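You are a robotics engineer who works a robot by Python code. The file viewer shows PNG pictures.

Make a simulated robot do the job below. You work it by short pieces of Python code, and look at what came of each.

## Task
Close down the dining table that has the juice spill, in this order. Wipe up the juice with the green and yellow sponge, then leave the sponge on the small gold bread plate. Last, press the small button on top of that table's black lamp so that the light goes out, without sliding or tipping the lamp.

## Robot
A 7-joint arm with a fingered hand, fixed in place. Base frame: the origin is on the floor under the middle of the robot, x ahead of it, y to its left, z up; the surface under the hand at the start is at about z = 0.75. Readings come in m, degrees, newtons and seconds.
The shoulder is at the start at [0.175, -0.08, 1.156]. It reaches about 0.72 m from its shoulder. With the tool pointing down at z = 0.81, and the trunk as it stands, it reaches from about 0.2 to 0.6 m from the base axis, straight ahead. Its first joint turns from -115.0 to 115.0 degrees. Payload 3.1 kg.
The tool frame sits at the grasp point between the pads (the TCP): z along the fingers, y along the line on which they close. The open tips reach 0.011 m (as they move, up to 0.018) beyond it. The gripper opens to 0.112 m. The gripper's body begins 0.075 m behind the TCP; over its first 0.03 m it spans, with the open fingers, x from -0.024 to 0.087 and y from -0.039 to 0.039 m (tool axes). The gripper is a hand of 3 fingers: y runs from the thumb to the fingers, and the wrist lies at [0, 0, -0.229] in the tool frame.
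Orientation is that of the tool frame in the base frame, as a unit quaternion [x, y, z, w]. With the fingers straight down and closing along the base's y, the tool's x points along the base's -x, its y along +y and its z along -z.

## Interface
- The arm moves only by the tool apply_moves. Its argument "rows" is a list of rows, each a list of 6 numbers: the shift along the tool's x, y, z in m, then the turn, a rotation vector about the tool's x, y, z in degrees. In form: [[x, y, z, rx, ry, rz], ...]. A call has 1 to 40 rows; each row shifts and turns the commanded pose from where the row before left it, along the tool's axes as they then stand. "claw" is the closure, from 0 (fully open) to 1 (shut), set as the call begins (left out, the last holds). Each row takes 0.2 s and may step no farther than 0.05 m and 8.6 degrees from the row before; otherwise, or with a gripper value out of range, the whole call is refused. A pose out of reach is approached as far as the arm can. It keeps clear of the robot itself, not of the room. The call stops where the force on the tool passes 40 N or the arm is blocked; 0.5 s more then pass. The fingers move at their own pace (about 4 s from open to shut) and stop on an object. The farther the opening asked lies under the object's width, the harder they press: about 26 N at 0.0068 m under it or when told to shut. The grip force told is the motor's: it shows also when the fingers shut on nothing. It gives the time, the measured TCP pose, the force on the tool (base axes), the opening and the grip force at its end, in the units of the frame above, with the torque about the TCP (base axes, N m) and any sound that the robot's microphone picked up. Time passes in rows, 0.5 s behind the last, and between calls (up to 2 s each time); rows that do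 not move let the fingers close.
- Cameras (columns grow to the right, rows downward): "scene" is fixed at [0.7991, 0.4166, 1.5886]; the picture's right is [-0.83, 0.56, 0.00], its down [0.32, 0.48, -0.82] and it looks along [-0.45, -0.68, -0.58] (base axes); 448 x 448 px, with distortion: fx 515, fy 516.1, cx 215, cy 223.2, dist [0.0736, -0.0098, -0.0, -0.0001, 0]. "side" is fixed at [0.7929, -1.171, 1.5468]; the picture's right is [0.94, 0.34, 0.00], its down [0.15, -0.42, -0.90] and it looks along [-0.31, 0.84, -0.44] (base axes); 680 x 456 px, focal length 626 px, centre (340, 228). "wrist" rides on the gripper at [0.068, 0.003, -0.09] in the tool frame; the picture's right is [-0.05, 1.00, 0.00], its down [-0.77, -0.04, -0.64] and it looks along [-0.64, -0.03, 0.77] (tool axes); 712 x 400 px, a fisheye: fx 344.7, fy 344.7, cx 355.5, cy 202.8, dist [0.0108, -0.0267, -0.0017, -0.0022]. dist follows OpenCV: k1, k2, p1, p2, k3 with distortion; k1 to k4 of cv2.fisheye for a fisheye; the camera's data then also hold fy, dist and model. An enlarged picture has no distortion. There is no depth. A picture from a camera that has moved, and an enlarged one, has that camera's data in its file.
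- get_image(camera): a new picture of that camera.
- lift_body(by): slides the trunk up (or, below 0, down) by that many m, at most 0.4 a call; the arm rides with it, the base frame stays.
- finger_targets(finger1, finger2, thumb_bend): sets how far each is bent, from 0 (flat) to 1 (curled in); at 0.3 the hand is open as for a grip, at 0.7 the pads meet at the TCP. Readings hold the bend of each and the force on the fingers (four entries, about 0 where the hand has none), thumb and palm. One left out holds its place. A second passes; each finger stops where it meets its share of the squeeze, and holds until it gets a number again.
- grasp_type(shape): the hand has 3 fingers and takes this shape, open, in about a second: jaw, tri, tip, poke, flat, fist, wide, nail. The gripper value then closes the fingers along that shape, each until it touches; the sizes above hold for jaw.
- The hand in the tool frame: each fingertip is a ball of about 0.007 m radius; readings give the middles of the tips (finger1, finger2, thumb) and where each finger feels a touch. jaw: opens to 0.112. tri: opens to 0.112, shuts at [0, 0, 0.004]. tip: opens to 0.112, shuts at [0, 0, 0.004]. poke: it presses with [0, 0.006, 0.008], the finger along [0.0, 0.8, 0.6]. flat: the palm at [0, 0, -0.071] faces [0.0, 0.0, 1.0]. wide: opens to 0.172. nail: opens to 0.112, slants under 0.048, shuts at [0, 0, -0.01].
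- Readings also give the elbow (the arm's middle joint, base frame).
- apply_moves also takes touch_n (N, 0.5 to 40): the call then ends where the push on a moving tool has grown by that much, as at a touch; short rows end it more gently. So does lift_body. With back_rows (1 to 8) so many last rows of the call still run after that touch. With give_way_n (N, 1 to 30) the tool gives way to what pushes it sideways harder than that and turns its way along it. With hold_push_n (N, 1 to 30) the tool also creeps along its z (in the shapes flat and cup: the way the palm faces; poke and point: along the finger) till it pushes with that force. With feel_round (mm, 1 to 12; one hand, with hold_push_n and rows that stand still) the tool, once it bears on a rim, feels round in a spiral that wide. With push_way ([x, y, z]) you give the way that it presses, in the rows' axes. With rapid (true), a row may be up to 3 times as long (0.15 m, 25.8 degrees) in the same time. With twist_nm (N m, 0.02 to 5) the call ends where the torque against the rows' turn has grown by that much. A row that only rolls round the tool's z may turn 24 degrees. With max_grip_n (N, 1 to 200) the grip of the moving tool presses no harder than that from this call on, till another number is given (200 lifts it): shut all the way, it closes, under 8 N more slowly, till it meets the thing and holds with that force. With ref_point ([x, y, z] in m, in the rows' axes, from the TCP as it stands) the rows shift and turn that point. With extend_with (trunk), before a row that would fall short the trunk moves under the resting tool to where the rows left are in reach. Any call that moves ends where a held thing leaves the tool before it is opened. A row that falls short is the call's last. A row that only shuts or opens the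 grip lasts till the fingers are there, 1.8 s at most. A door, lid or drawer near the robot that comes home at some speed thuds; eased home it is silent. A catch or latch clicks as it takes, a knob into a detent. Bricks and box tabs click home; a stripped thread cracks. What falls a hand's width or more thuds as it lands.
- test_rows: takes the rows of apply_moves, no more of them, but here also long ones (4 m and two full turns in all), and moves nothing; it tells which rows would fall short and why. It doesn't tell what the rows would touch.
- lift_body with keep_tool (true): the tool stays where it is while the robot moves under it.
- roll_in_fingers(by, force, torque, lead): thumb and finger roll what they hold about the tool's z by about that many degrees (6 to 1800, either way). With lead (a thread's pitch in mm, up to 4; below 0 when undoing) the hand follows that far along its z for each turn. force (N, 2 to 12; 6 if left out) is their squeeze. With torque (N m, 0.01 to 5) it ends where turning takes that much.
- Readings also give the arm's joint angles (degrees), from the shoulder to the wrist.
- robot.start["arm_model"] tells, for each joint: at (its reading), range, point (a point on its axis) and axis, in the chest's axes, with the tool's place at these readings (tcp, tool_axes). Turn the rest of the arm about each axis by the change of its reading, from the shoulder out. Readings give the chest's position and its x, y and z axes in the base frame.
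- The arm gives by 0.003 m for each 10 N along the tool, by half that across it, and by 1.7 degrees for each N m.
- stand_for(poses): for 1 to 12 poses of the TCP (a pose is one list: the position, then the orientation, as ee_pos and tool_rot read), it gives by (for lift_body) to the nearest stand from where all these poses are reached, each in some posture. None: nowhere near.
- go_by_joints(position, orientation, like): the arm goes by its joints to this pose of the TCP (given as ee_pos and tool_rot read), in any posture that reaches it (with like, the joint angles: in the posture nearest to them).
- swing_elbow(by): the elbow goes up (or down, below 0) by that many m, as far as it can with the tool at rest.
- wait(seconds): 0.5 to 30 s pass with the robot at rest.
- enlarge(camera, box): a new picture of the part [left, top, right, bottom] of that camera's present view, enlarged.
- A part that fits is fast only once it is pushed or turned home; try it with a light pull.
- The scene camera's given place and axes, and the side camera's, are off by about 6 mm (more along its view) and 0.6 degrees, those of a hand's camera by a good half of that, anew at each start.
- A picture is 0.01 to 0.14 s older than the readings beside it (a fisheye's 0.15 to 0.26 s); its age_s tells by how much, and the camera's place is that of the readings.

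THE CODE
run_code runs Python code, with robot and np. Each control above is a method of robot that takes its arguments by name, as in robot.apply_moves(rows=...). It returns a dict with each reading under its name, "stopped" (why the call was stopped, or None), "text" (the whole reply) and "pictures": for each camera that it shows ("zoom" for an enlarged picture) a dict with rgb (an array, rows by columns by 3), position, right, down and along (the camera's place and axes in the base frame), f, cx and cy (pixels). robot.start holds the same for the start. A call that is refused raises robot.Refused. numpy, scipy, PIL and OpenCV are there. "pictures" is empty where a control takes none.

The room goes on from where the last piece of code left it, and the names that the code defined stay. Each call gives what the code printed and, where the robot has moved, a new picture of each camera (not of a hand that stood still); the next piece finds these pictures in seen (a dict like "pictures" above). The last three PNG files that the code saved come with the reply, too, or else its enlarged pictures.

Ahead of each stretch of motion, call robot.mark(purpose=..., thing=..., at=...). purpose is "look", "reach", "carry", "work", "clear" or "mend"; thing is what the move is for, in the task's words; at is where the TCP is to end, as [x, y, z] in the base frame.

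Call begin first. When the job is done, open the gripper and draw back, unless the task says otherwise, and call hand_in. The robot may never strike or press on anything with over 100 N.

Request:
begin()

```text
The code runs in /workdir/runs/start0.
time_s: 0.0
ee_pos: [0.4163, -0.0349, 1.301]
tool_rot: [0.0, 1.0, 0.0, 0.0]
ft_force: [0.4, 0.0, 0.8]
wrist_torque: [0.03, -0.01, 0.0]
gripper_width: 0.1121
gripper_force: 0.1
shape: jaw
bend: [0.3, 0.3, 0.3]
finger forces: [0.0, 0.0, 0.1, 0.0, 0.0, 0.1]
fingertips: [[0.0095, 0.0623, 0.0056], [-0.0104, 0.0627, 0.0047], [-0.0003, -0.0635, 0.0044]]
joint angles: [34.7, -45.0, 3.4, 63.1, 0.0, 113.6, -79.6]
elbow: [0.2245, -0.0699, 1.4122]
trunk travel left (down, up): [-0.753, 0.237]
chest position: [0.001, 0.0, 1.1757]
chest axes: [[1.0, 0.0002, -0.0011], [-0.0002, 1.0, -0.0004], [0.0011, 0.0004, 1.0]]
at 0 s; pictures: scene, wrist, side
```

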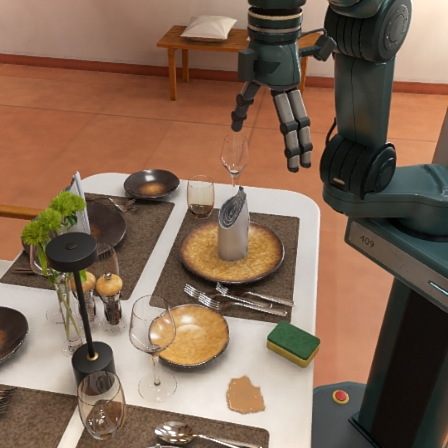

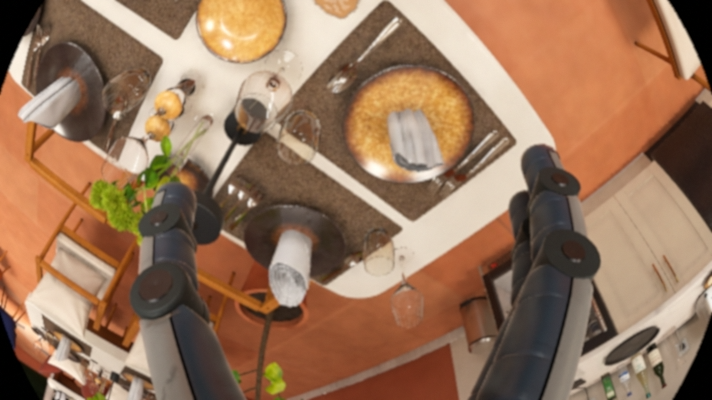

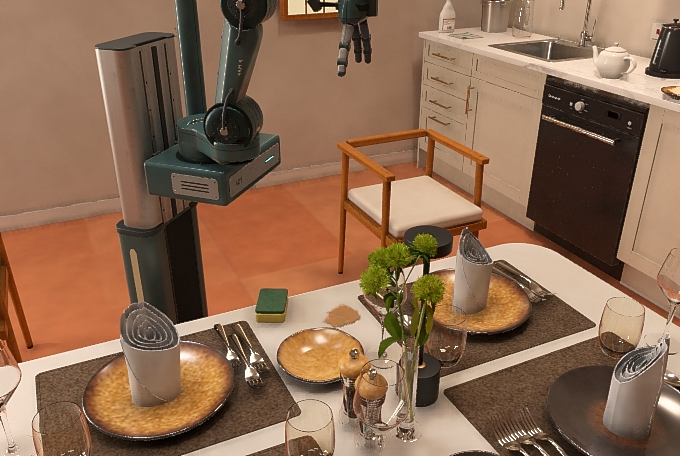

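```python
import json
s=robot.start
print([k for k in s.keys()])
print(s['arm_model'])
for c,p in s['pictures'].items():
    print(c,{k:v for k,v in p.items() if k!='rgb'})
r1=robot.enlarge(camera='scene',box=[200,300,340,440])
r2=robot.enlarge(camera='side',box=[240,270,400,400])
r3=robot.enlarge(camera='scene',box=[20,210,200,448])
for r in (r1,r2,r3):
    print(r['text']); print({k:v for k,v in r['pictures']['zoom'].items() if k!='rgb'}, r['pictures']['zoom']['rgb'].shape)
```

```text
['stopped', 'text', 'time_s', 'ee_pos', 'tool_rot', 'ft_force', 'wrist_torque', 'gripper_width', 'gripper_force', 'shape', 'bend', 'finger forces', 'fingertips', 'joint angles', 'elbow', 'trunk travel left (down, up)', 'chest position', 'chest axes', 'pictures', 'arm_model']
{'at': [34.68, -45.03, 3.37, 63.08, 0.0, 113.55, -79.63], 'range': [[-112.0, 112.0], [-135.0, 135.0], [-18.0, 155.0], [2.0, 147.0], [-164.0, 164.0], [-115.0, 115.0], [-172.0, 172.0]], 'point': [[0.0589, -0.0004, -0.0998], [0.1739, -0.0801, -0.0197], [0.1739, -0.0801, 0.0003], [0.2201, -0.0717, 0.2334], [0.2724, -0.0621, 0.2932], [0.4117, -0.0367, 0.3551], [0.4117, -0.0367, 0.2851]], 'axis': [[0.0011, 0.0004, -1.0], [0.0011, 0.0004, -1.0], [-0.1797, 0.9837, 0.0002], [-0.1797, 0.9837, 0.0002], [0.9013, 0.1646, 0.4006], [-0.1797, 0.9837, 0.0001], [0.0011, 0.0003, -1.0]], 'slides': [False, False, False, False, False, False, False], 'tcp': [0.4119, -0.0366, 0.1264], 'tool_axes': [[-1.0, 0.0002, -0.0011], [0.0002, 1.0, 0.0003], [0.0011, 0.0003, -1.0]]}
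scene {'position': array([0.7991, 0.4166, 1.5886]), 'right': array([-0.8311,  0.5562,  0.    ]), 'down': array([ 0.32  ,  0.4782, -0.8179]), 'along': array([-0.4549, -0.6797, -0.5754]), 'f': 515.0, 'cx': 215.0, 'cy': 223.2, 'fy': 516.1, 'dist': array([ 0.0736, -0.0098, -0.    , -0.0001,  0.    ]), 'model': 'radial', 'age_s': 0.108}
wrist {'position': array([ 0.3469, -0.0325,  1.3895]), 'right': array([4.620e-02, 9.989e-01, 8.000e-04]), 'down': array([ 0.7718, -0.0362,  0.6349]), 'along': array([ 0.6342, -0.0288, -0.7727]), 'f': 344.7, 'cx': 355.5, 'cy': 202.8, 'fy': 344.7, 'dist': array([ 0.0108, -0.0267, -0.0017, -0.0022]), 'model': 'fisheye', 'age_s': 0.168}
side {'position': array([ 0.7929, -1.171 ,  1.5468]), 'right': array([0.9404, 0.34  , 0.    ]), 'down': array([ 0.1501, -0.4151, -0.8973]), 'along': array([-0.3051,  0.8438, -0.4414]), 'f': 626.4, 'cx': 340.0, 'cy': 228.0, 'age_s': 0.099}
3.22 times; it has an f, cx and cy of its own
{'position': array([0.7991, 0.4166, 1.5886]), 'right': array([-0.8311,  0.5562,  0.    ]), 'down': array([ 0.32  ,  0.4782, -0.8179]), 'along': array([-0.4549, -0.6797, -0.5754]), 'f': 1656.8, 'cx': 48.0, 'cy': -242.4, 'age_s': 0.108} (448, 448, 3)
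3.51 times; it has an f, cx and cy of its own
{'position': array([ 0.7929, -1.171 ,  1.5468]), 'right': array([0.9404, 0.34  , 0.    ]), 'down': array([ 0.1501, -0.4151, -0.8973]), 'along': array([-0.3051,  0.8438, -0.4414]), 'f': 2197.3, 'cx': 410.2, 'cy': -147.3, 'age_s': 0.099} (456, 680, 3)
1.91 times; it has an f, cx and cy of its own
{'position': array([0.7991, 0.4166, 1.5886]), 'right': array([-0.8311,  0.5562,  0.    ]), 'down': array([ 0.32  ,  0.4782, -0.8179]), 'along': array([-0.4549, -0.6797, -0.5754]), 'f': 983.4, 'cx': 422.3, 'cy': 25.1, 'age_s': 0.108} (448, 448, 3)
at 0 s; pictures: 002_zoom.png, 003_zoom.png, 004_zoom.png
```

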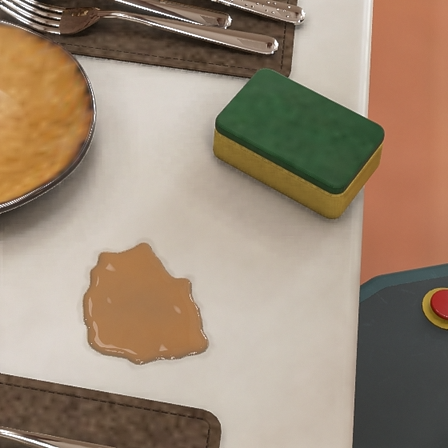

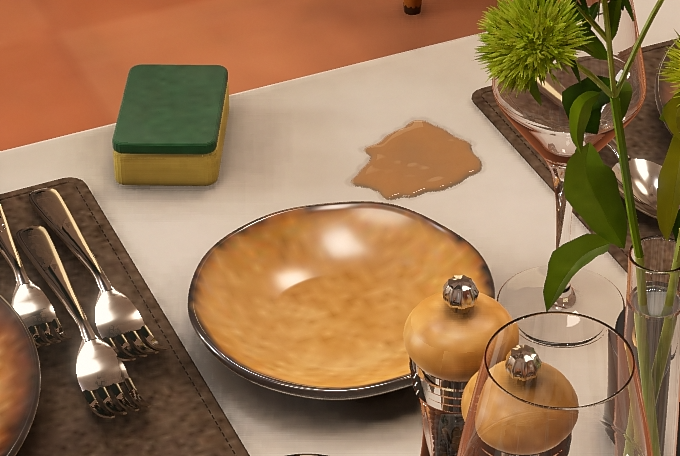

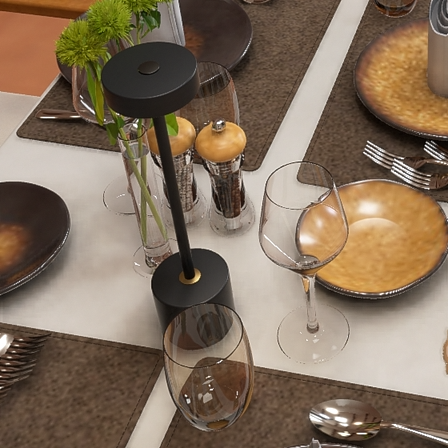

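```python
import cv2
from PIL import Image
from scipy.spatial.transform import Rotation as Rot
def ray(p,u,v):
    f=p['f']; fy=p.get('fy',f)
    if p.get('model')=='fisheye':
        K=np.array([[f,0,p['cx']],[0,fy,p['cy']],[0,0,1.]])
        x,y=cv2.fisheye.undistortPoints(np.array([[[u,v]]],float),K,np.array(p['dist'],float))[0,0]
    elif p.get('model')=='radial':
        K=np.array([[f,0,p['cx']],[0,fy,p['cy']],[0,0,1.]])
        x,y=cv2.undistortPoints(np.array([[[u,v]]],float),K,np.array(p['dist'],float))[0,0]
    else:
        x=(u-p['cx'])/f; y=(v-p['cy'])/fy
    d=np.array(p['along'])+x*np.array(p['right'])+y*np.array(p['down'])
    return np.array(p['position']),d/np.linalg.norm(d)
def onz(p,u,v,z):
    o,d=ray(p,u,v); return o+d*(z-o[2])/d[2]
def tri(*obs):
    A=np.zeros((3,3));b=np.zeros(3);rs=[]
    for p,u,v in obs:
        o,d=ray(p,u,v);M=np.eye(3)-np.outer(d,d);A+=M;b+=M@o;rs.append((o,M))
    X=np.linalg.solve(A,b)
    return X,[round(float(np.linalg.norm(M@(X-o))),4) for o,M in rs]
def proj(p,X):
    X=np.atleast_2d(np.array(X,float))-np.array(p['position'])
    c=np.stack([X@np.array(p['right']),X@np.array(p['down']),X@np.array(p['along'])],1)
    f=p['f']; fy=p.get('fy',f);K=np.array([[f,0,p['cx']],[0,fy,p['cy']],[0,0,1.]])
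    if p.get('model')=='fisheye':
        return cv2.fisheye.projectPoints(c[None],np.zeros(3),np.zeros(3),K,np.array(p['dist'],float))[0][0]
    d=np.array(p['dist'],float) if p.get('model')=='radial' else np.zeros(5)
    return cv2.projectPoints(c,np.zeros(3),np.zeros(3),K,d)[0][:,0]
def Z(cam,box):
    return robot.enlarge(camera=cam,box=box)['pictures']['zoom']
np.set_printoptions(precision=4,suppress=True)
zs1=Z('scene',[255,305,331,381]); zd1=Z('side',[215,268,328,344]); zl1=Z('scene',[35,215,110,290])
```

```text
at 0 s; pictures: 005_zoom.png, 006_zoom.png, 007_zoom.png
```

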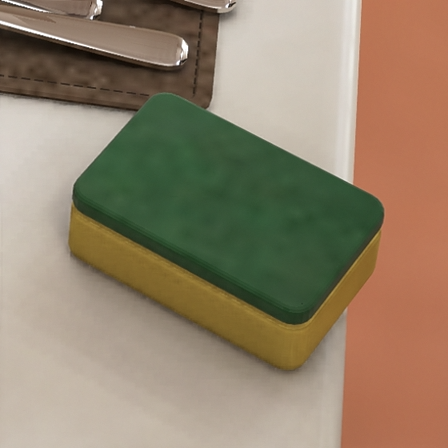

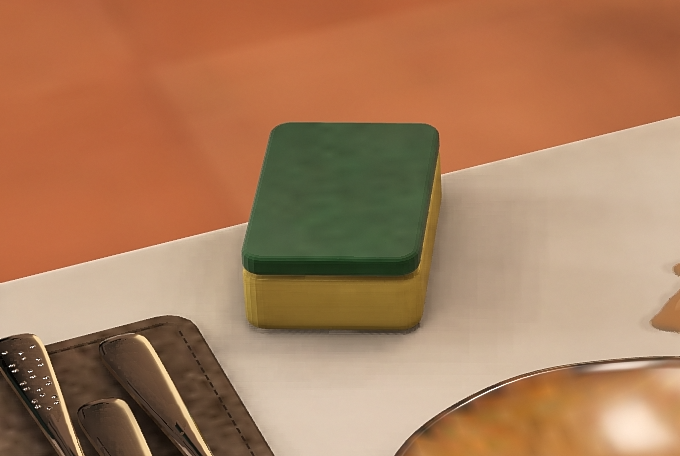

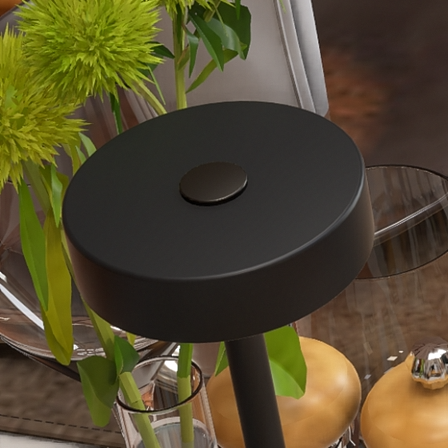

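```python
zl2=Z('side',[375,205,488,281]); zl3=Z('side',[340,200,520,440]); zp=Z('scene',[140,285,280,425])
# sponge top corners (extrapolated sharp)
sc={'A':(160,87),'B':(392,203),'C':(305,320),'D':(66,196)}
for k,v in sc.items(): print(k,onz(zs1,*v,0.78))
sd={'a':(241,257),'b':(273,122),'c':(442,123),'d':(419,260)}
for k,v in sd.items(): print(k,onz(zd1,*v,0.78))
for K,k in zip('ABCD','abcd'):
    print(K,tri((zs1,*sc[K]),(zd1,*sd[k])))
```

```text
A [ 0.2397 -0.1602  0.78  ]
B [ 0.2082 -0.072   0.78  ]
C [ 0.2685 -0.05    0.78  ]
D [ 0.3009 -0.1379  0.78  ]
a [ 0.2276 -0.154   0.78  ]
b [ 0.1969 -0.0661  0.78  ]
c [ 0.2586 -0.0445  0.78  ]
d [ 0.2894 -0.1338  0.78  ]
A (array([ 0.2353, -0.1606,  0.7823]), [0.0049, 0.0049])
B (array([ 0.204 , -0.0725,  0.7819]), [0.0045, 0.0045])
C (array([ 0.2648, -0.0504,  0.7818]), [0.0041, 0.0041])
D (array([ 0.296 , -0.1389,  0.7813]), [0.0048, 0.0048])
at 0 s; pictures: 008_zoom.png, 009_zoom.png, 010_zoom.png
```

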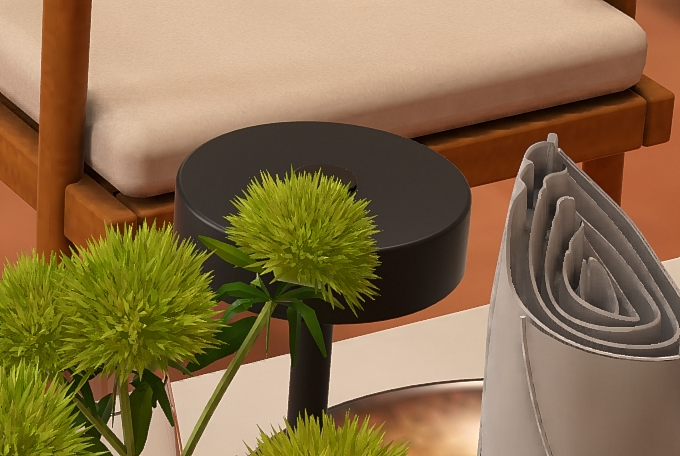

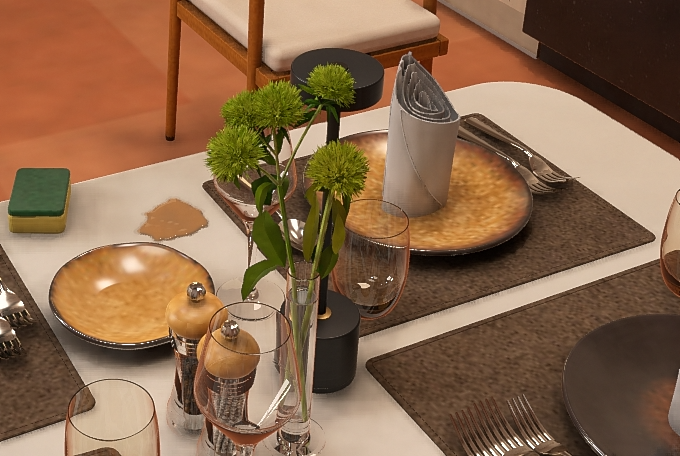

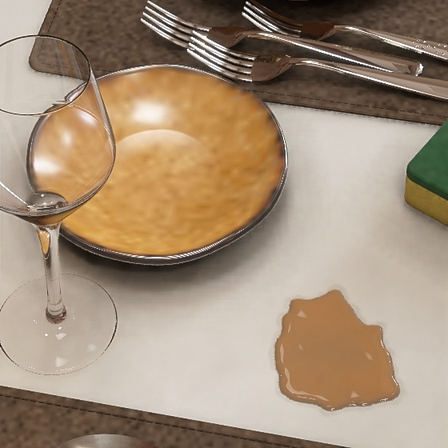

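```python
def rect(p,z,xr=(0.1,0.7),yr=(-0.4,0.2),res=0.00075,grid=True):
    # picture: up = +x, left = +y
    xs=np.arange(xr[1],xr[0],-res); ys=np.arange(yr[1],yr[0],-res)
    Y,X=np.meshgrid(ys,xs)
    P=np.stack([X.ravel(),Y.ravel(),np.full(X.size,z)],1)
    uv=proj(p,P).astype(np.float32)
    im=cv2.remap(p['rgb'],uv[:,0].reshape(X.shape),uv[:,1].reshape(X.shape),cv2.INTER_LINEAR).copy()
    if grid:
        for x in np.arange(np.ceil(xr[0]/0.05)*0.05,xr[1],0.05):
            r=int(round((xr[1]-x)/res)); cv2.line(im,(0,r),(im.shape[1],r),(0,160,255),1); cv2.putText(im,'%.2f'%x,(2,r-2),0,0.4,(0,0,255),1)
        for y in np.arange(np.ceil(yr[0]/0.05)*0.05,yr[1],0.05):
            c=int(round((yr[1]-y)/res)); cv2.line(im,(c,0),(c,im.shape[0]),(0,160,255),1); cv2.putText(im,'%.2f'%y,(c+2,12),0,0.4,(0,0,255),1)
    return im
za=Z('scene',[110,240,330,448]); zb=Z('side',[220,260,460,420])
W0=robot.start['pictures']['wrist']
Image.fromarray(rect(za,0.75)).save('ra.png');Image.fromarray(rect(zb,0.75)).save('rb.png');Image.fromarray(rect(W0,0.75)).save('rw.png')
print('button',tri((zl1,213,182),(zl2,326,179)))
print('button cap',tri((zl1,213,190),(zl2,324,186)))
```

```text
button (array([ 0.6218, -0.2596,  1.0825]), [0.0032, 0.0032])
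button cap (array([ 0.6218, -0.2596,  1.0801]), [0.0036, 0.0036])
at 0 s; pictures: ra.png, rb.png, rw.png
```

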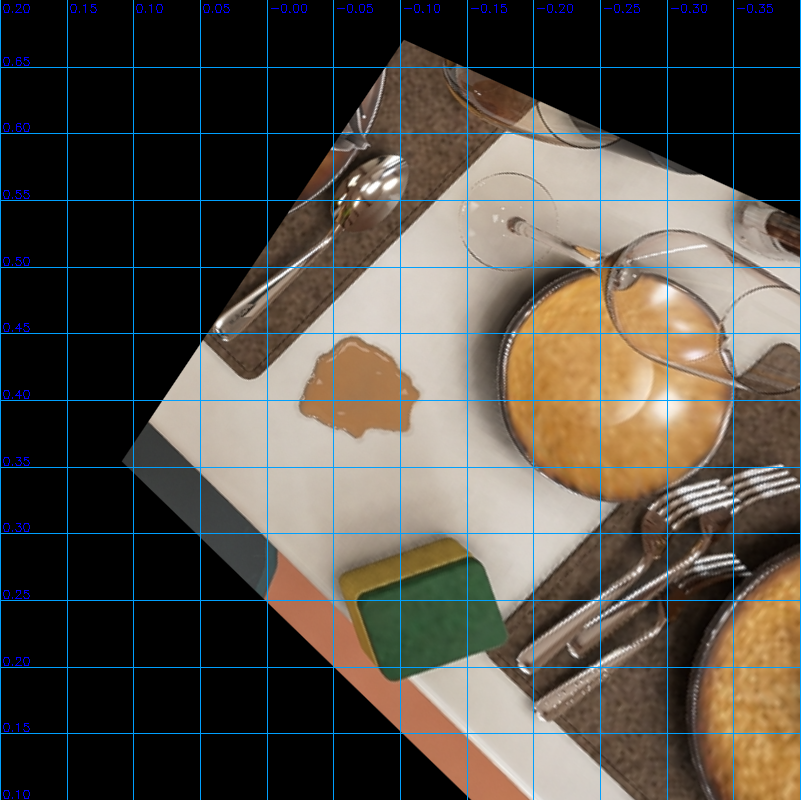

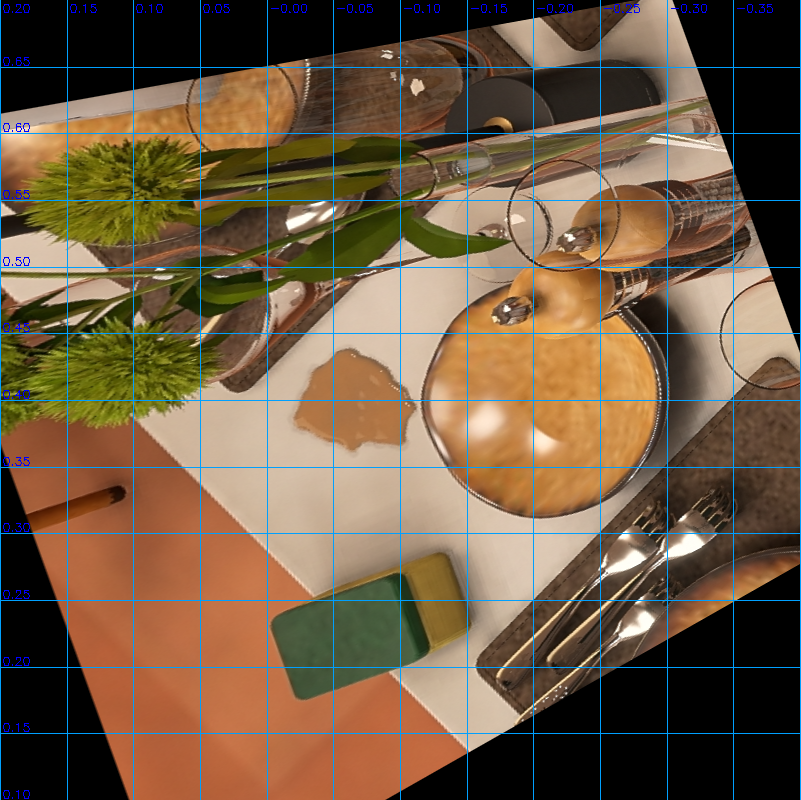

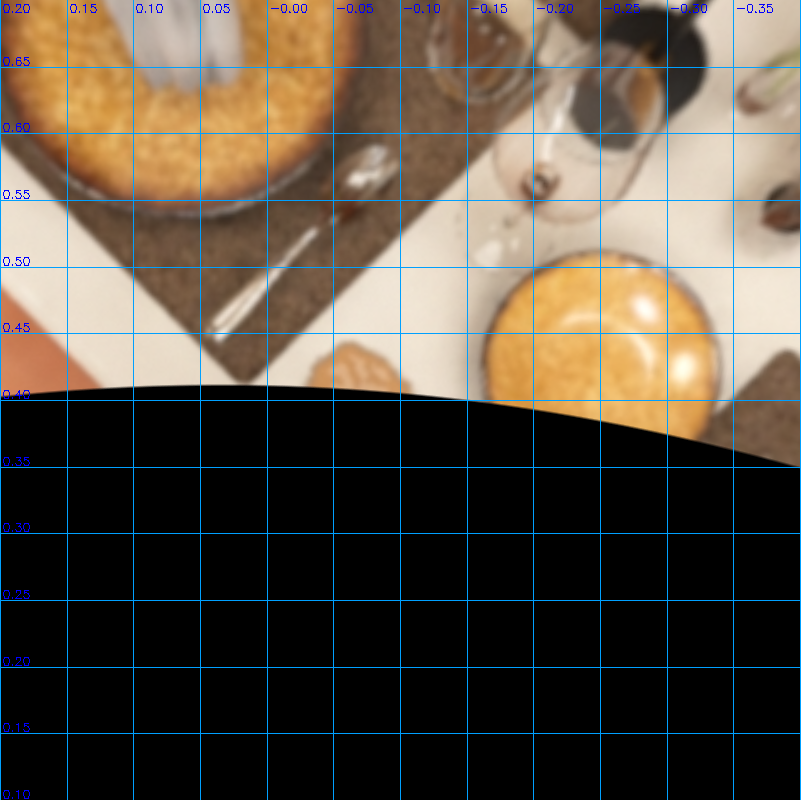

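```python
def pose(r): return np.array(r['ee_pos']),Rot.from_quat(r['tool_rot'])
def tips(r):
    p,R=pose(r); return p+R.apply(np.array(r['fingertips']))
def draw(p,pts,name,rad=None,col=(255,0,0)):
    im=p['rgb'].copy()
    for X,(u,v) in zip(pts,proj(p,pts)):
        cv2.drawMarker(im,(int(round(u)),int(round(v))),col,cv2.MARKER_CROSS,7,1)
        if rad:
            d=np.dot(np.array(X)-p['position'],p['along']); cv2.circle(im,(int(round(u)),int(round(v))),int(round(rad*p['f']/d)),col,1)
    Image.fromarray(im).save(name)
def Rdown(yaw): # yaw: turn about base z from the start orientation
    return Rot.from_euler('z',yaw,degrees=True)*Rot.from_quat([0,1,0,0])
def rows_from(poses,p,R):
    rows=[]
    for q,S in poses:
        q=np.array(q,float)
        rows.append([float(x) for x in np.r_[R.inv().apply(q-p),(R.inv()*S).as_rotvec(degrees=True)]]); p,R=q,S
    return rows
h1=Z('scene',[220,85,320,185]); h2=Z('side',[300,10,413,86])
draw(h1,tips(s),'h1.png',0.007); draw(h2,tips(s),'h2.png',0.007)
P0,R0=pose(s)
for yaw in (-70.5,109.5):
    rows=rows_from([((0.27,-0.10,0.90),Rdown(yaw)),((0.25,-0.106,0.83),Rdown(yaw)),((0.25,-0.106,0.77),Rdown(yaw)),((0.25,-0.106,0.80),Rdown(yaw)),((0.405,-0.066,0.77),Rdown(yaw)),((0.418,-0.232,0.80),Rdown(yaw))],P0,R0)
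    print(yaw,robot.test_rows(rows=rows)['text'])
```

```text
-70.5 every row is in reach
fingertips at the last pose, as now bent (base frame): [[0.47, -0.203, 0.795], [0.477, -0.222, 0.795], [0.355, -0.254, 0.796]]
109.5 would fall short: row 1, 2, 3, 4, 6 (row 1: joint 4, 7 at its end (1 is at the shoulder); short by 0.05 m and 12.0 degrees; another posture of the arm reaches the last pose; with extend_with the robot looks for a place from which the rows are in reach)
fingertips at the last pose, as now bent (base frame): [[0.36, -0.263, 0.795], [0.353, -0.245, 0.795], [0.474, -0.212, 0.796]]
at 0 s; pictures: scene, wrist, side, h1.png, h2.png
```

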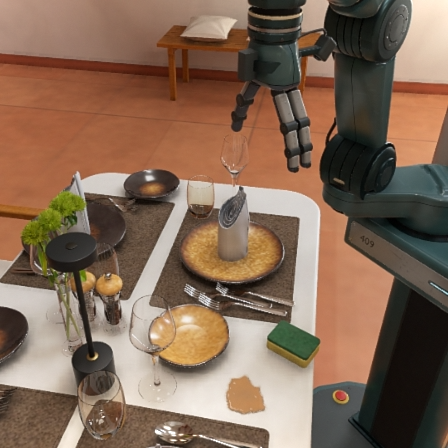

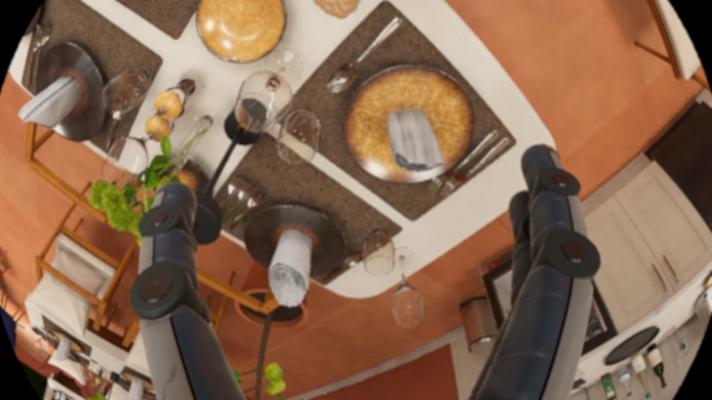

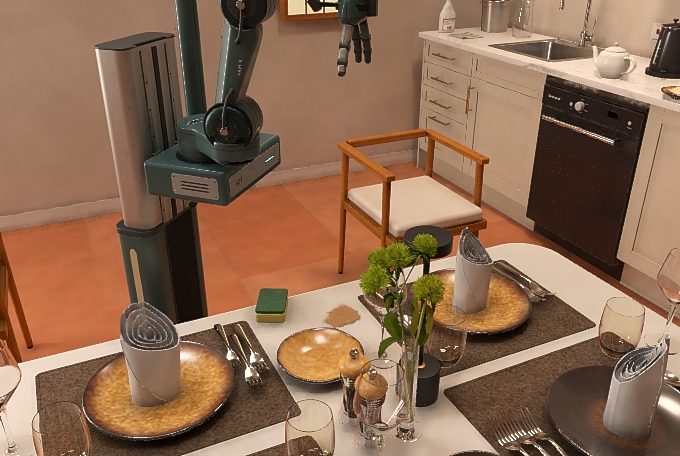

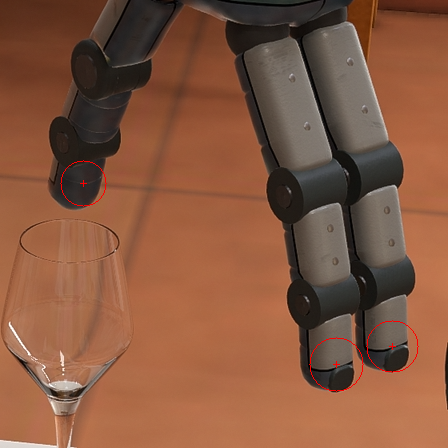

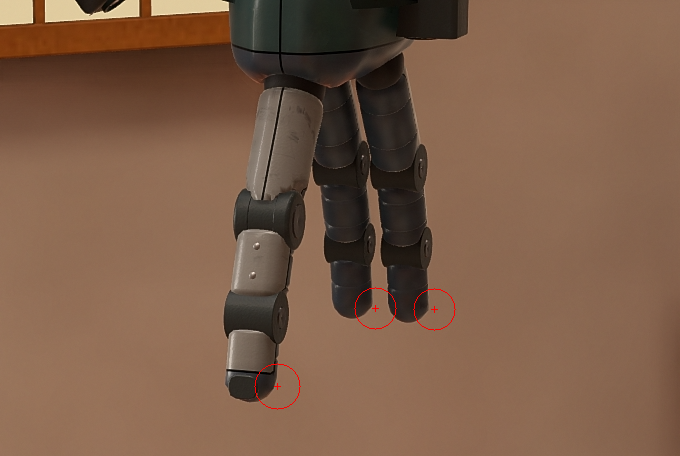

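```python
from scipy.spatial.transform import Slerp
from scipy.interpolate import PchipInterpolator
last=s
def show(r):
    for k in ('stopped','time_s','ee_pos','tool_rot','ft_force','wrist_torque','gripper_width','gripper_force','bend','finger forces','fingertips','joint angles','elbow','chest position'):
        print(k,r.get(k))
    p,R=pose(r); print('yaw/tilt',(R*Rdown(0).inv()).as_euler('zyx',degrees=True))
def bez(P,t):
    P=[np.array(q,float) for q in P]
    while len(P)>1: P=[(1-t)*a+t*b for a,b in zip(P[:-1],P[1:])]
    return P[0]
def curve(ctrl,Ra,Rb,step=0.04,ang=7.5,rs=(0,1),nmin=3):
    ts=np.linspace(0,1,400); pts=np.array([bez(ctrl,t) for t in ts])
    L=np.r_[0,np.cumsum(np.linalg.norm(np.diff(pts,axis=0),axis=1))]
    sl=Slerp([0,1],Rot.concatenate([Ra,Rb]))
    for n in range(nmin,81):
        u=np.arange(1,n+1)/n; e=0.25*u+0.75*(3*u**2-2*u**3)
        poses=[(bez(ctrl,np.interp(x*L[-1],L,ts) if L[-1]>1e-6 else 1.0),sl(float(np.clip((x-rs[0])/(rs[1]-rs[0]),0,1)))) for x in e]
        rw=np.array(rows_from(poses,np.array(ctrl[0],float),Ra))
        if np.linalg.norm(rw[:,:3],axis=1).max()<=step and np.linalg.norm(rw[:,3:],axis=1).max()<=ang: break
    return rw.tolist()
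p,R=pose(last)
goal=(0.252,-0.103,0.86)
rows=curve([p,(0.36,-0.07,1.0),goal],R,Rdown(-70.5),step=0.045)
t=robot.test_rows(rows=rows); print(len(rows),t['text'])
if 'every row is in reach' in t['text']:
    robot.mark(purpose='reach',thing='green and yellow sponge',at=[0.252,-0.103,0.772])
    last=robot.apply_moves(rows=rows,claw=0.15); show(last)
```

```text
15 every row is in reach
fingertips at the last pose, as now bent (base frame): [[0.304, -0.074, 0.855], [0.311, -0.093, 0.855], [0.19, -0.125, 0.856]]
stopped None
time_s 3.5
ee_pos [0.2483, -0.1046, 0.8605]
tool_rot [0.577, 0.817, -0.002, -0.001]
ft_force [0.5, 0.6, -0.5]
wrist_torque [0.0, 0.01, 0.01]
gripper_width 0.0942
gripper_force 0.0
bend [0.36, 0.36, 0.36]
finger forces [0.0, 0.1, 0.1, 0.1, 0.0, 0.0]
fingertips [[0.01, 0.0541, 0.0041], [-0.0101, 0.0549, 0.0041], [0.0, -0.0544, 0.0033]]
joint angles [82.1, -93.8, 44.9, 147.4, 0.1, -12.1, -8.0]
elbow [0.2658, -0.1011, 1.3186]
chest position [-0.0004, 0.0003, 1.1756]
yaw/tilt [-70.4625   0.2258  -0.1211]
at 4 s; pictures: scene, wrist, side
```

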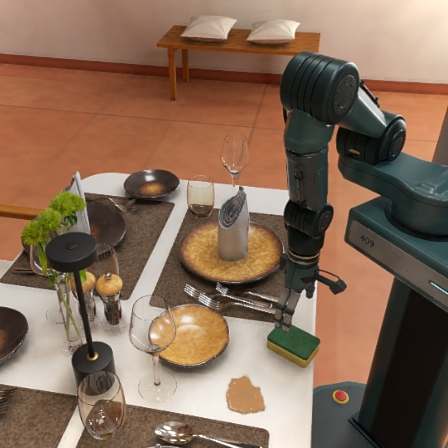

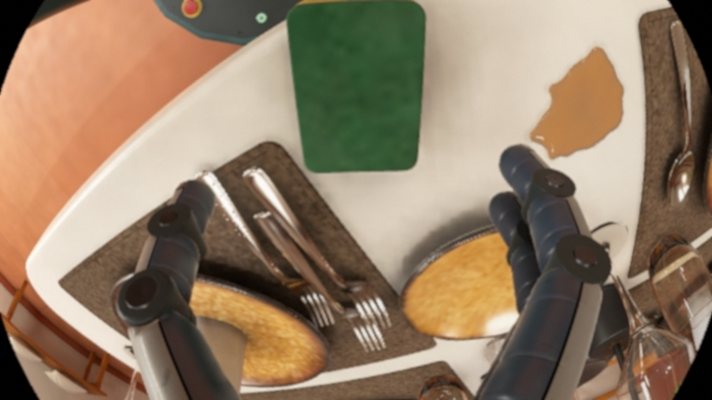

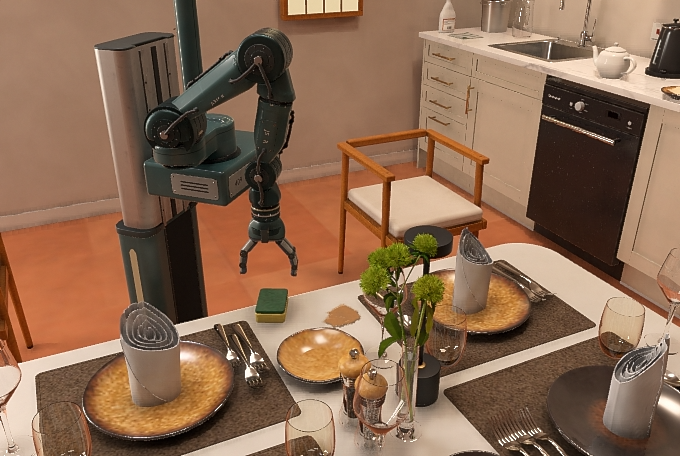

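```python
W1=seen['wrist']; S1=last
Image.fromarray(rect(W1,0.781,xr=(0.15,0.35),yr=(-0.2,0.0),res=0.0003)).save('a.png')
Image.fromarray(rect(W1,0.75)).save('b.png')
h3=Z('scene',[245,280,345,380]); h4=Z('side',[190,230,340,330])
draw(h3,tips(last),'h1.png',0.007); draw(h4,tips(last),'h2.png',0.007)
Image.fromarray(np.hstack([np.array(Image.open('h1.png')),np.array(Image.open('h2.png'))[:448]])).save('c.png')
import os; os.remove('h1.png'); os.remove('h2.png')
```

```text
at 4 s; pictures: a.png, b.png, c.png
```

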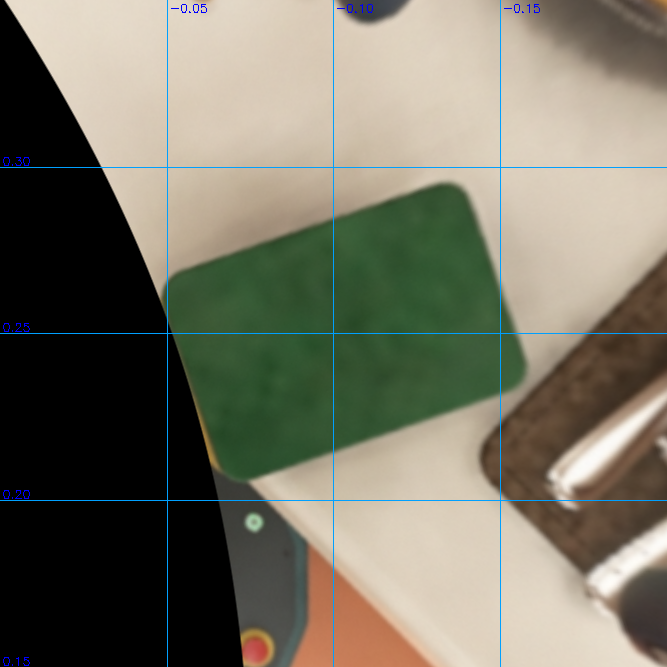

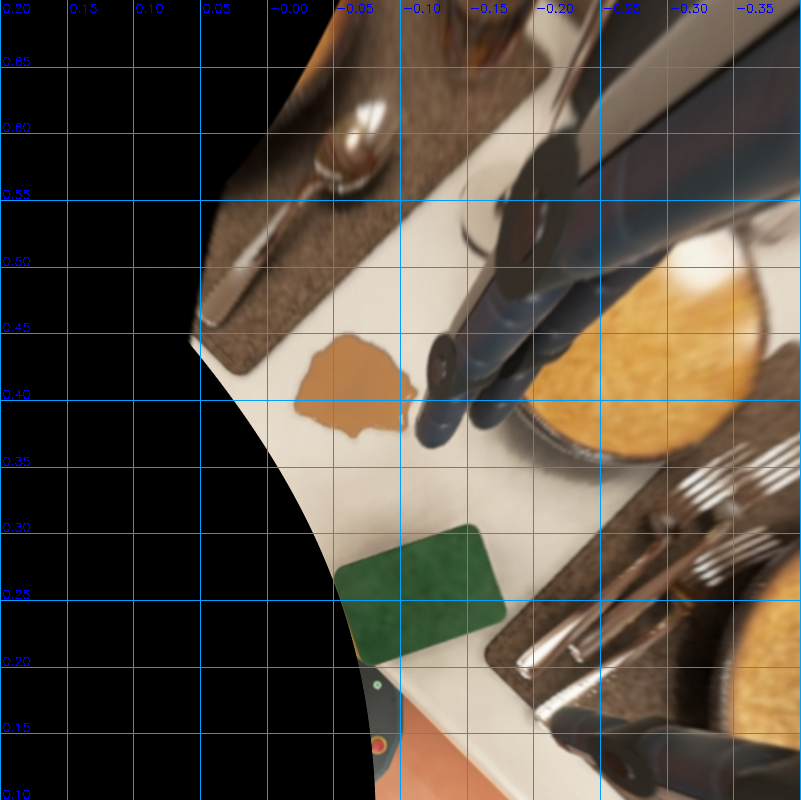

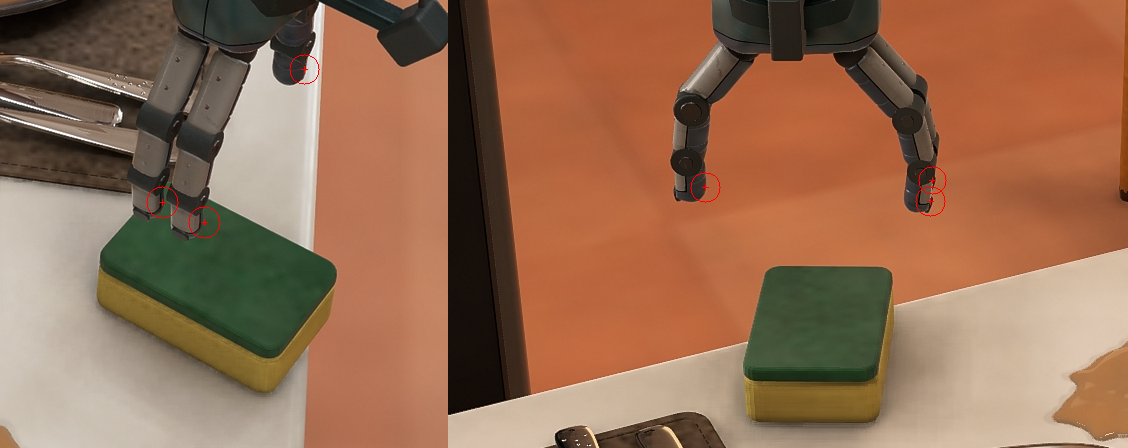

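```python
p,R=pose(last)
goal=(0.2503,-0.1033,0.771)
rows=curve([p,goal],R,Rdown(-71),step=0.025)
last=robot.apply_moves(rows=rows); show(last)
h3=Z('scene',[245,290,345,390]); h4=Z('side',[210,255,330,335])
```

```text
stopped None
time_s 5.0
ee_pos [0.2516, -0.103, 0.771]
tool_rot [0.58, 0.815, 0.001, 0.001]
ft_force [0.4, -0.3, 0.2]
wrist_torque [0.0, 0.0, 0.0]
gripper_width 0.0942
gripper_force 0.0
bend [0.36, 0.36, 0.36]
finger forces [0.1, 0.0, 0.0, 0.0, 0.0, 0.1]
fingertips [[0.01, 0.0541, 0.0041], [-0.0101, 0.0549, 0.0041], [0.0, -0.0544, 0.0033]]
joint angles [88.9, -99.9, 69.5, 129.3, 0.1, -19.0, -8.2]
elbow [0.2928, -0.0958, 1.2262]
chest position [0.0006, -0.0004, 1.1736]
yaw/tilt [-70.8756  -0.1598   0.0269]
at 5 s; pictures: scene, wrist, side, 024_zoom.png, 025_zoom.png
```

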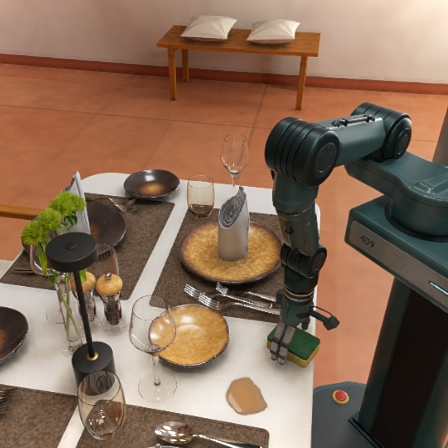

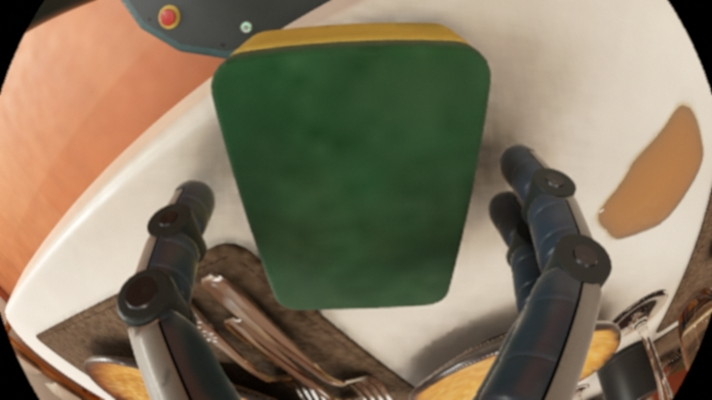

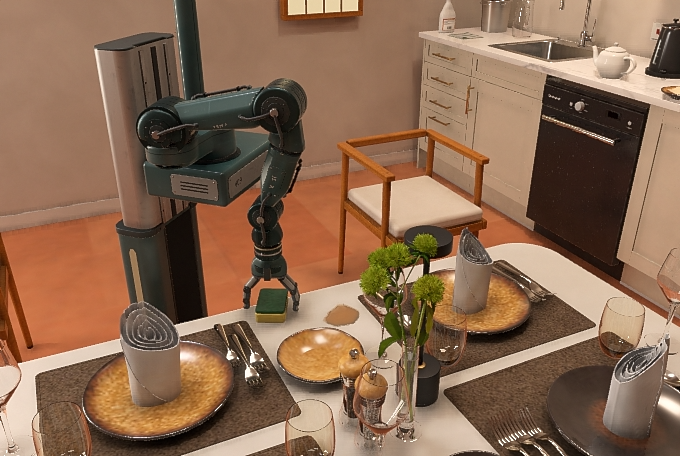

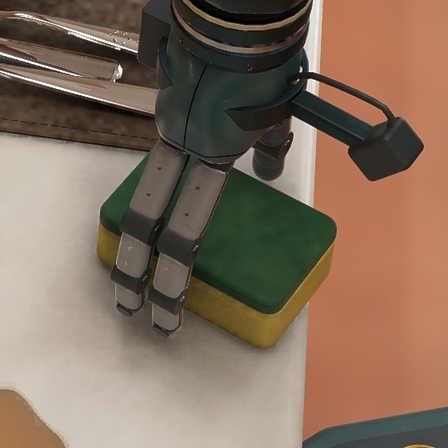

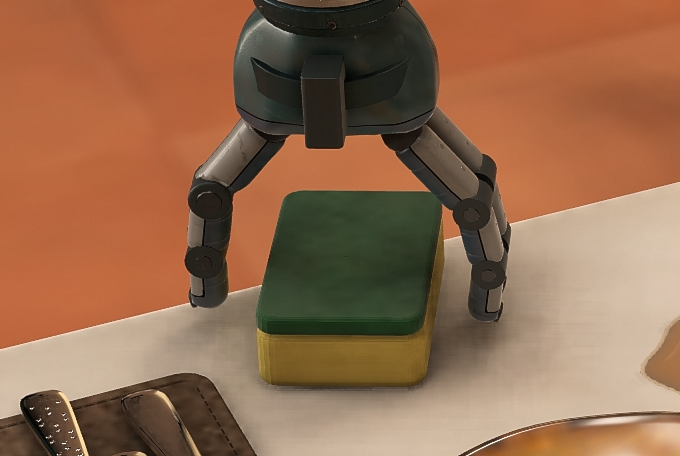

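```python
W2=seen['wrist']
last=robot.apply_moves(rows=[[0]*6],claw=0.6,max_grip_n=20); show(last); print(last['text'])
za2=Z('scene',[180,330,300,448]); zb2=Z('side',[220,260,400,380])
a=rect(za2,0.75,xr=(0.3,0.55),yr=(-0.2,0.05),res=0.0005); b=rect(zb2,0.75,xr=(0.3,0.55),yr=(-0.2,0.05),res=0.0005); c=rect(W2,0.75,xr=(0.3,0.55),yr=(-0.2,0.05),res=0.0005)
Image.fromarray(np.hstack([a,b,c])).save('a.png'); Image.fromarray(zb2['rgb']).save('b.png')
```

```text
stopped None
time_s 6.7
ee_pos [0.2515, -0.103, 0.7712]
tool_rot [0.58, 0.814, 0.001, 0.001]
ft_force [-0.6, -1.5, 0.5]
wrist_torque [0.01, 0.01, -0.01]
gripper_width 0.0347
gripper_force 7.0
bend [0.62, 0.62, 0.56]
finger forces [0.1, 0.0, 0.0, 0.1, 0.0, 0.1]
fingertips [[0.0098, 0.0186, 0.0028], [-0.0102, 0.0193, 0.0027], [-0.0001, -0.0253, 0.0021]]
joint angles [88.9, -99.8, 69.5, 129.3, 0.1, -19.0, -8.2]
elbow [0.2928, -0.0958, 1.2262]
chest position [0.0004, -0.0004, 1.1736]
yaw/tilt [-70.942   -0.1599   0.0268]
time_s: 6.7
ee_pos: [0.2515, -0.103, 0.7712]
tool_rot: [0.58, 0.814, 0.001, 0.001]
ft_force: [-0.6, -1.5, 0.5]
mean force: [-0.03, 0.03, 0.21]
wrist_torque: [0.01, 0.01, -0.01]
gripper_width: 0.0347
gripper_force: 7.0
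shape: jaw
bend: [0.62, 0.62, 0.56]
finger forces: [0.1, 0.0, 0.0, 0.1, 0.0, 0.1]
fingertips: [[0.0098, 0.0186, 0.0028], [-0.0102, 0.0193, 0.0027], [-0.0001, -0.0253, 0.0021]]
joint angles: [88.9, -99.8, 69.5, 129.3, 0.1, -19.0, -8.2]
elbow: [0.2928, -0.0958, 1.2262]
joints allow a turn about the tool's z of: [180.0, -160.0]
trunk travel left (down, up): [-0.753, 0.237]
chest position: [0.0004, -0.0004, 1.1736]
chest axes: [[1.0, 0.0, -0.0004], [0.0, 1.0, 0.0002], [0.0004, -0.0002, 1.0]]
at 7 s; pictures: scene, wrist, side, a.png, b.png
```

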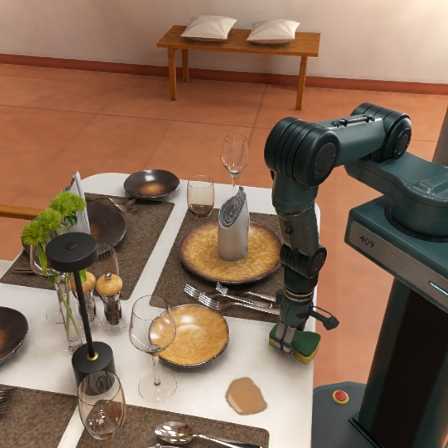

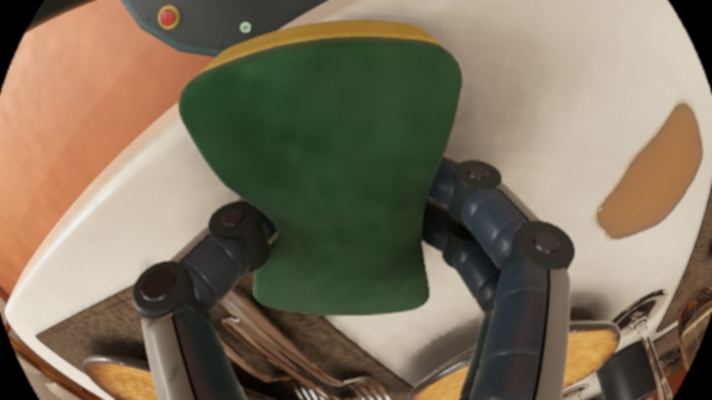

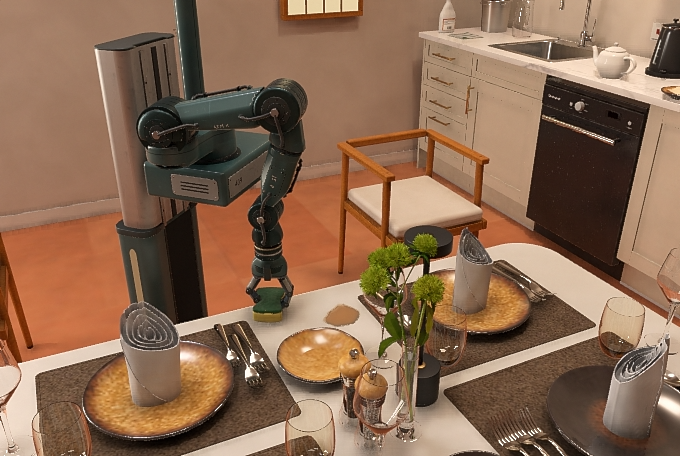

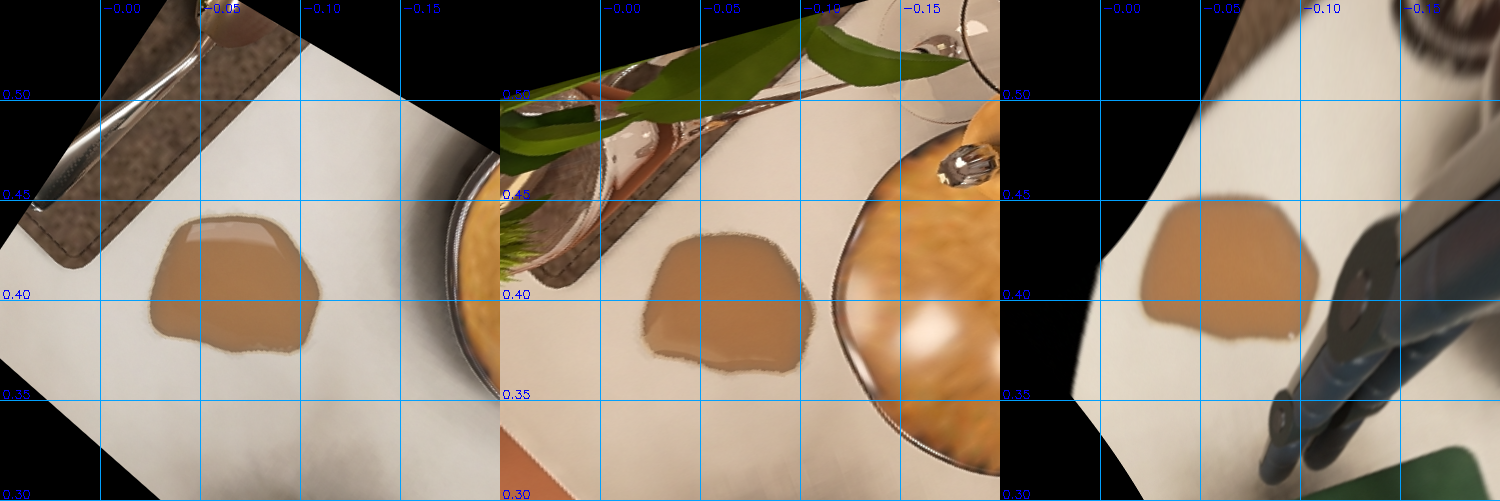

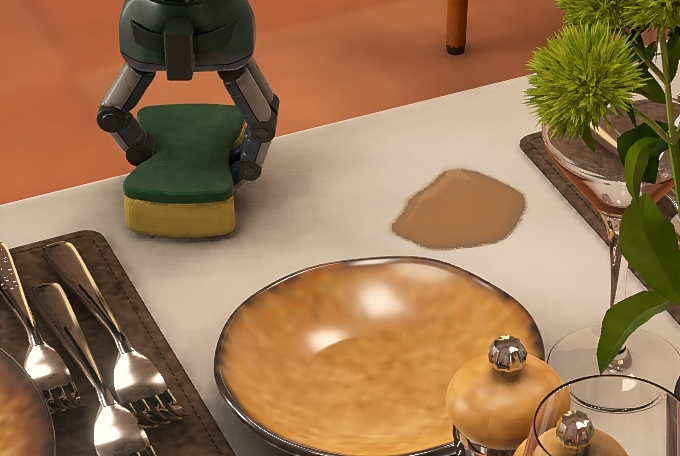

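```python
W3=seen['wrist']; S3=last
from scipy.optimize import least_squares
# correct fixed cameras by a shift from the known hand position near the table
def shifted(p,d):
    q=dict(p); q['position']=np.array(p['position'])+np.array(d); return q
DS=np.array([-0.003,0.003,0.0]); DD=np.array([0.008,-0.002,0.0])
def circ(c,r,n=60):
    a=np.linspace(0,2*np.pi,n,endpoint=False); return np.stack([c[0]+r*np.cos(a),c[1]+r*np.sin(a),np.full(n,c[2])],1)
def fitc(obs,x0):
    def f(x): return [np.linalg.norm(onz(p,u,v,x[2])[:2]-x[:2])-x[3] for p,pts in obs for u,v in pts]
    r=least_squares(f,x0); return r.x,np.abs(r.fun).max()
zside=r2['pictures']['zoom']
print('plate',fitc([(shifted(zp,DS),[(165,65),(288,165),(150,260),(26,165),(240,84),(255,222),(70,240)]),(shifted(zside,DD),[(189,295),(350,202),(330,394),(494,290),(240,228),(230,360),(450,230)])],[0.418,-0.232,0.78,0.083]))
zg=r3['pictures']['zoom']
print('glass foot',onz(shifted(zp,DS),57,323,0.752))
for z in (0.93,0.95,0.97): print(z,onz(shifted(zg,DS),302,185,z),onz(shifted(zg,DS),265,185,z))
a=rect(W3,0.781,xr=(0.15,0.35),yr=(-0.2,0.0),res=0.0003)
Image.fromarray(a).save('a.png')
Image.fromarray(Z('scene',[255,300,331,376])['rgb']).save('b.png')
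Image.fromarray(Z('side',[215,262,328,338])['rgb']).save('c.png')
```

```text
plate (array([ 0.4215, -0.2393,  0.7748,  0.0859]), np.float64(0.002248357679499338))
glass foot [ 0.5317 -0.1756  0.752 ]
0.93 [ 0.5161 -0.2033  0.93  ] [ 0.5451 -0.2228  0.93  ]
0.95 [ 0.5246 -0.1844  0.95  ] [ 0.5528 -0.2032  0.95  ]
0.97 [ 0.5331 -0.1655  0.97  ] [ 0.5604 -0.1837  0.97  ]
at 7 s; pictures: a.png, b.png, c.png
```

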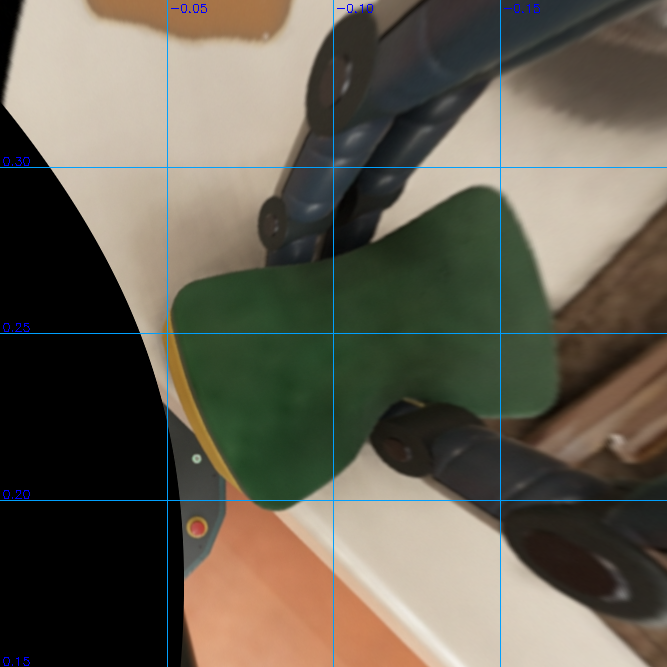

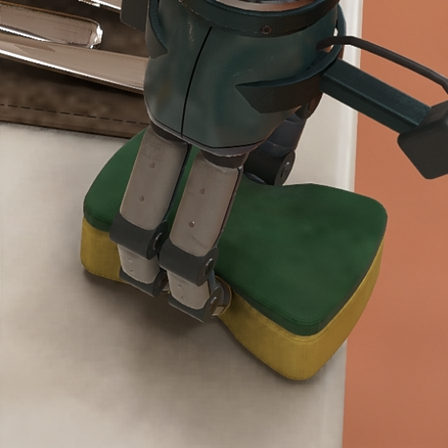

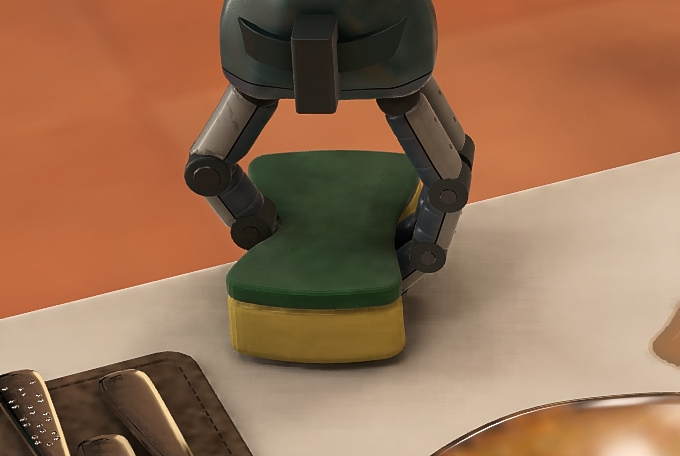

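```python
p,R=pose(last)
goal=(0.430,-0.063,0.768)
rows=curve([p,(0.255,-0.103,0.83),(0.43,-0.063,0.84),goal],R,Rdown(-52),step=0.028,rs=(0.1,0.8))
t=robot.test_rows(rows=rows); print(len(rows),t['text'])
if 'every row is in reach' in t['text']:
    robot.mark(purpose='carry',thing='green and yellow sponge to the juice spill',at=list(goal))
    last=robot.apply_moves(rows=rows); show(last)
    Z('scene',[180,330,300,448]); Z('side',[260,250,410,350])
```

```text
12 every row is in reach
fingertips at the last pose, as now bent (base frame): [[0.438, -0.044, 0.765], [0.451, -0.059, 0.765], [0.41, -0.078, 0.766]]
stopped None
time_s 9.5
ee_pos [0.4302, -0.0636, 0.7682]
tool_rot [0.441, 0.898, 0.0, -0.001]
ft_force [-0.4, 0.7, 2.8]
wrist_torque [0.01, 0.04, -0.04]
gripper_width 0.0416
gripper_force 0.2
bend [0.59, 0.58, 0.52]
finger forces [0.0, 0.1, 0.1, 0.1, 0.1, 0.0]
fingertips [[0.0102, 0.0233, 0.0047], [-0.0102, 0.0232, 0.0048], [0.0002, -0.034, 0.0039]]
joint angles [60.2, -71.2, 71.9, 98.3, 0.1, 9.9, -26.9]
elbow [0.3591, -0.0756, 1.2162]
chest position [0.0011, 0.0001, 1.1745]
yaw/tilt [-52.3106   0.1028   0.0505]
at 10 s; pictures: scene, wrist, side, 035_zoom.png, 036_zoom.png
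```

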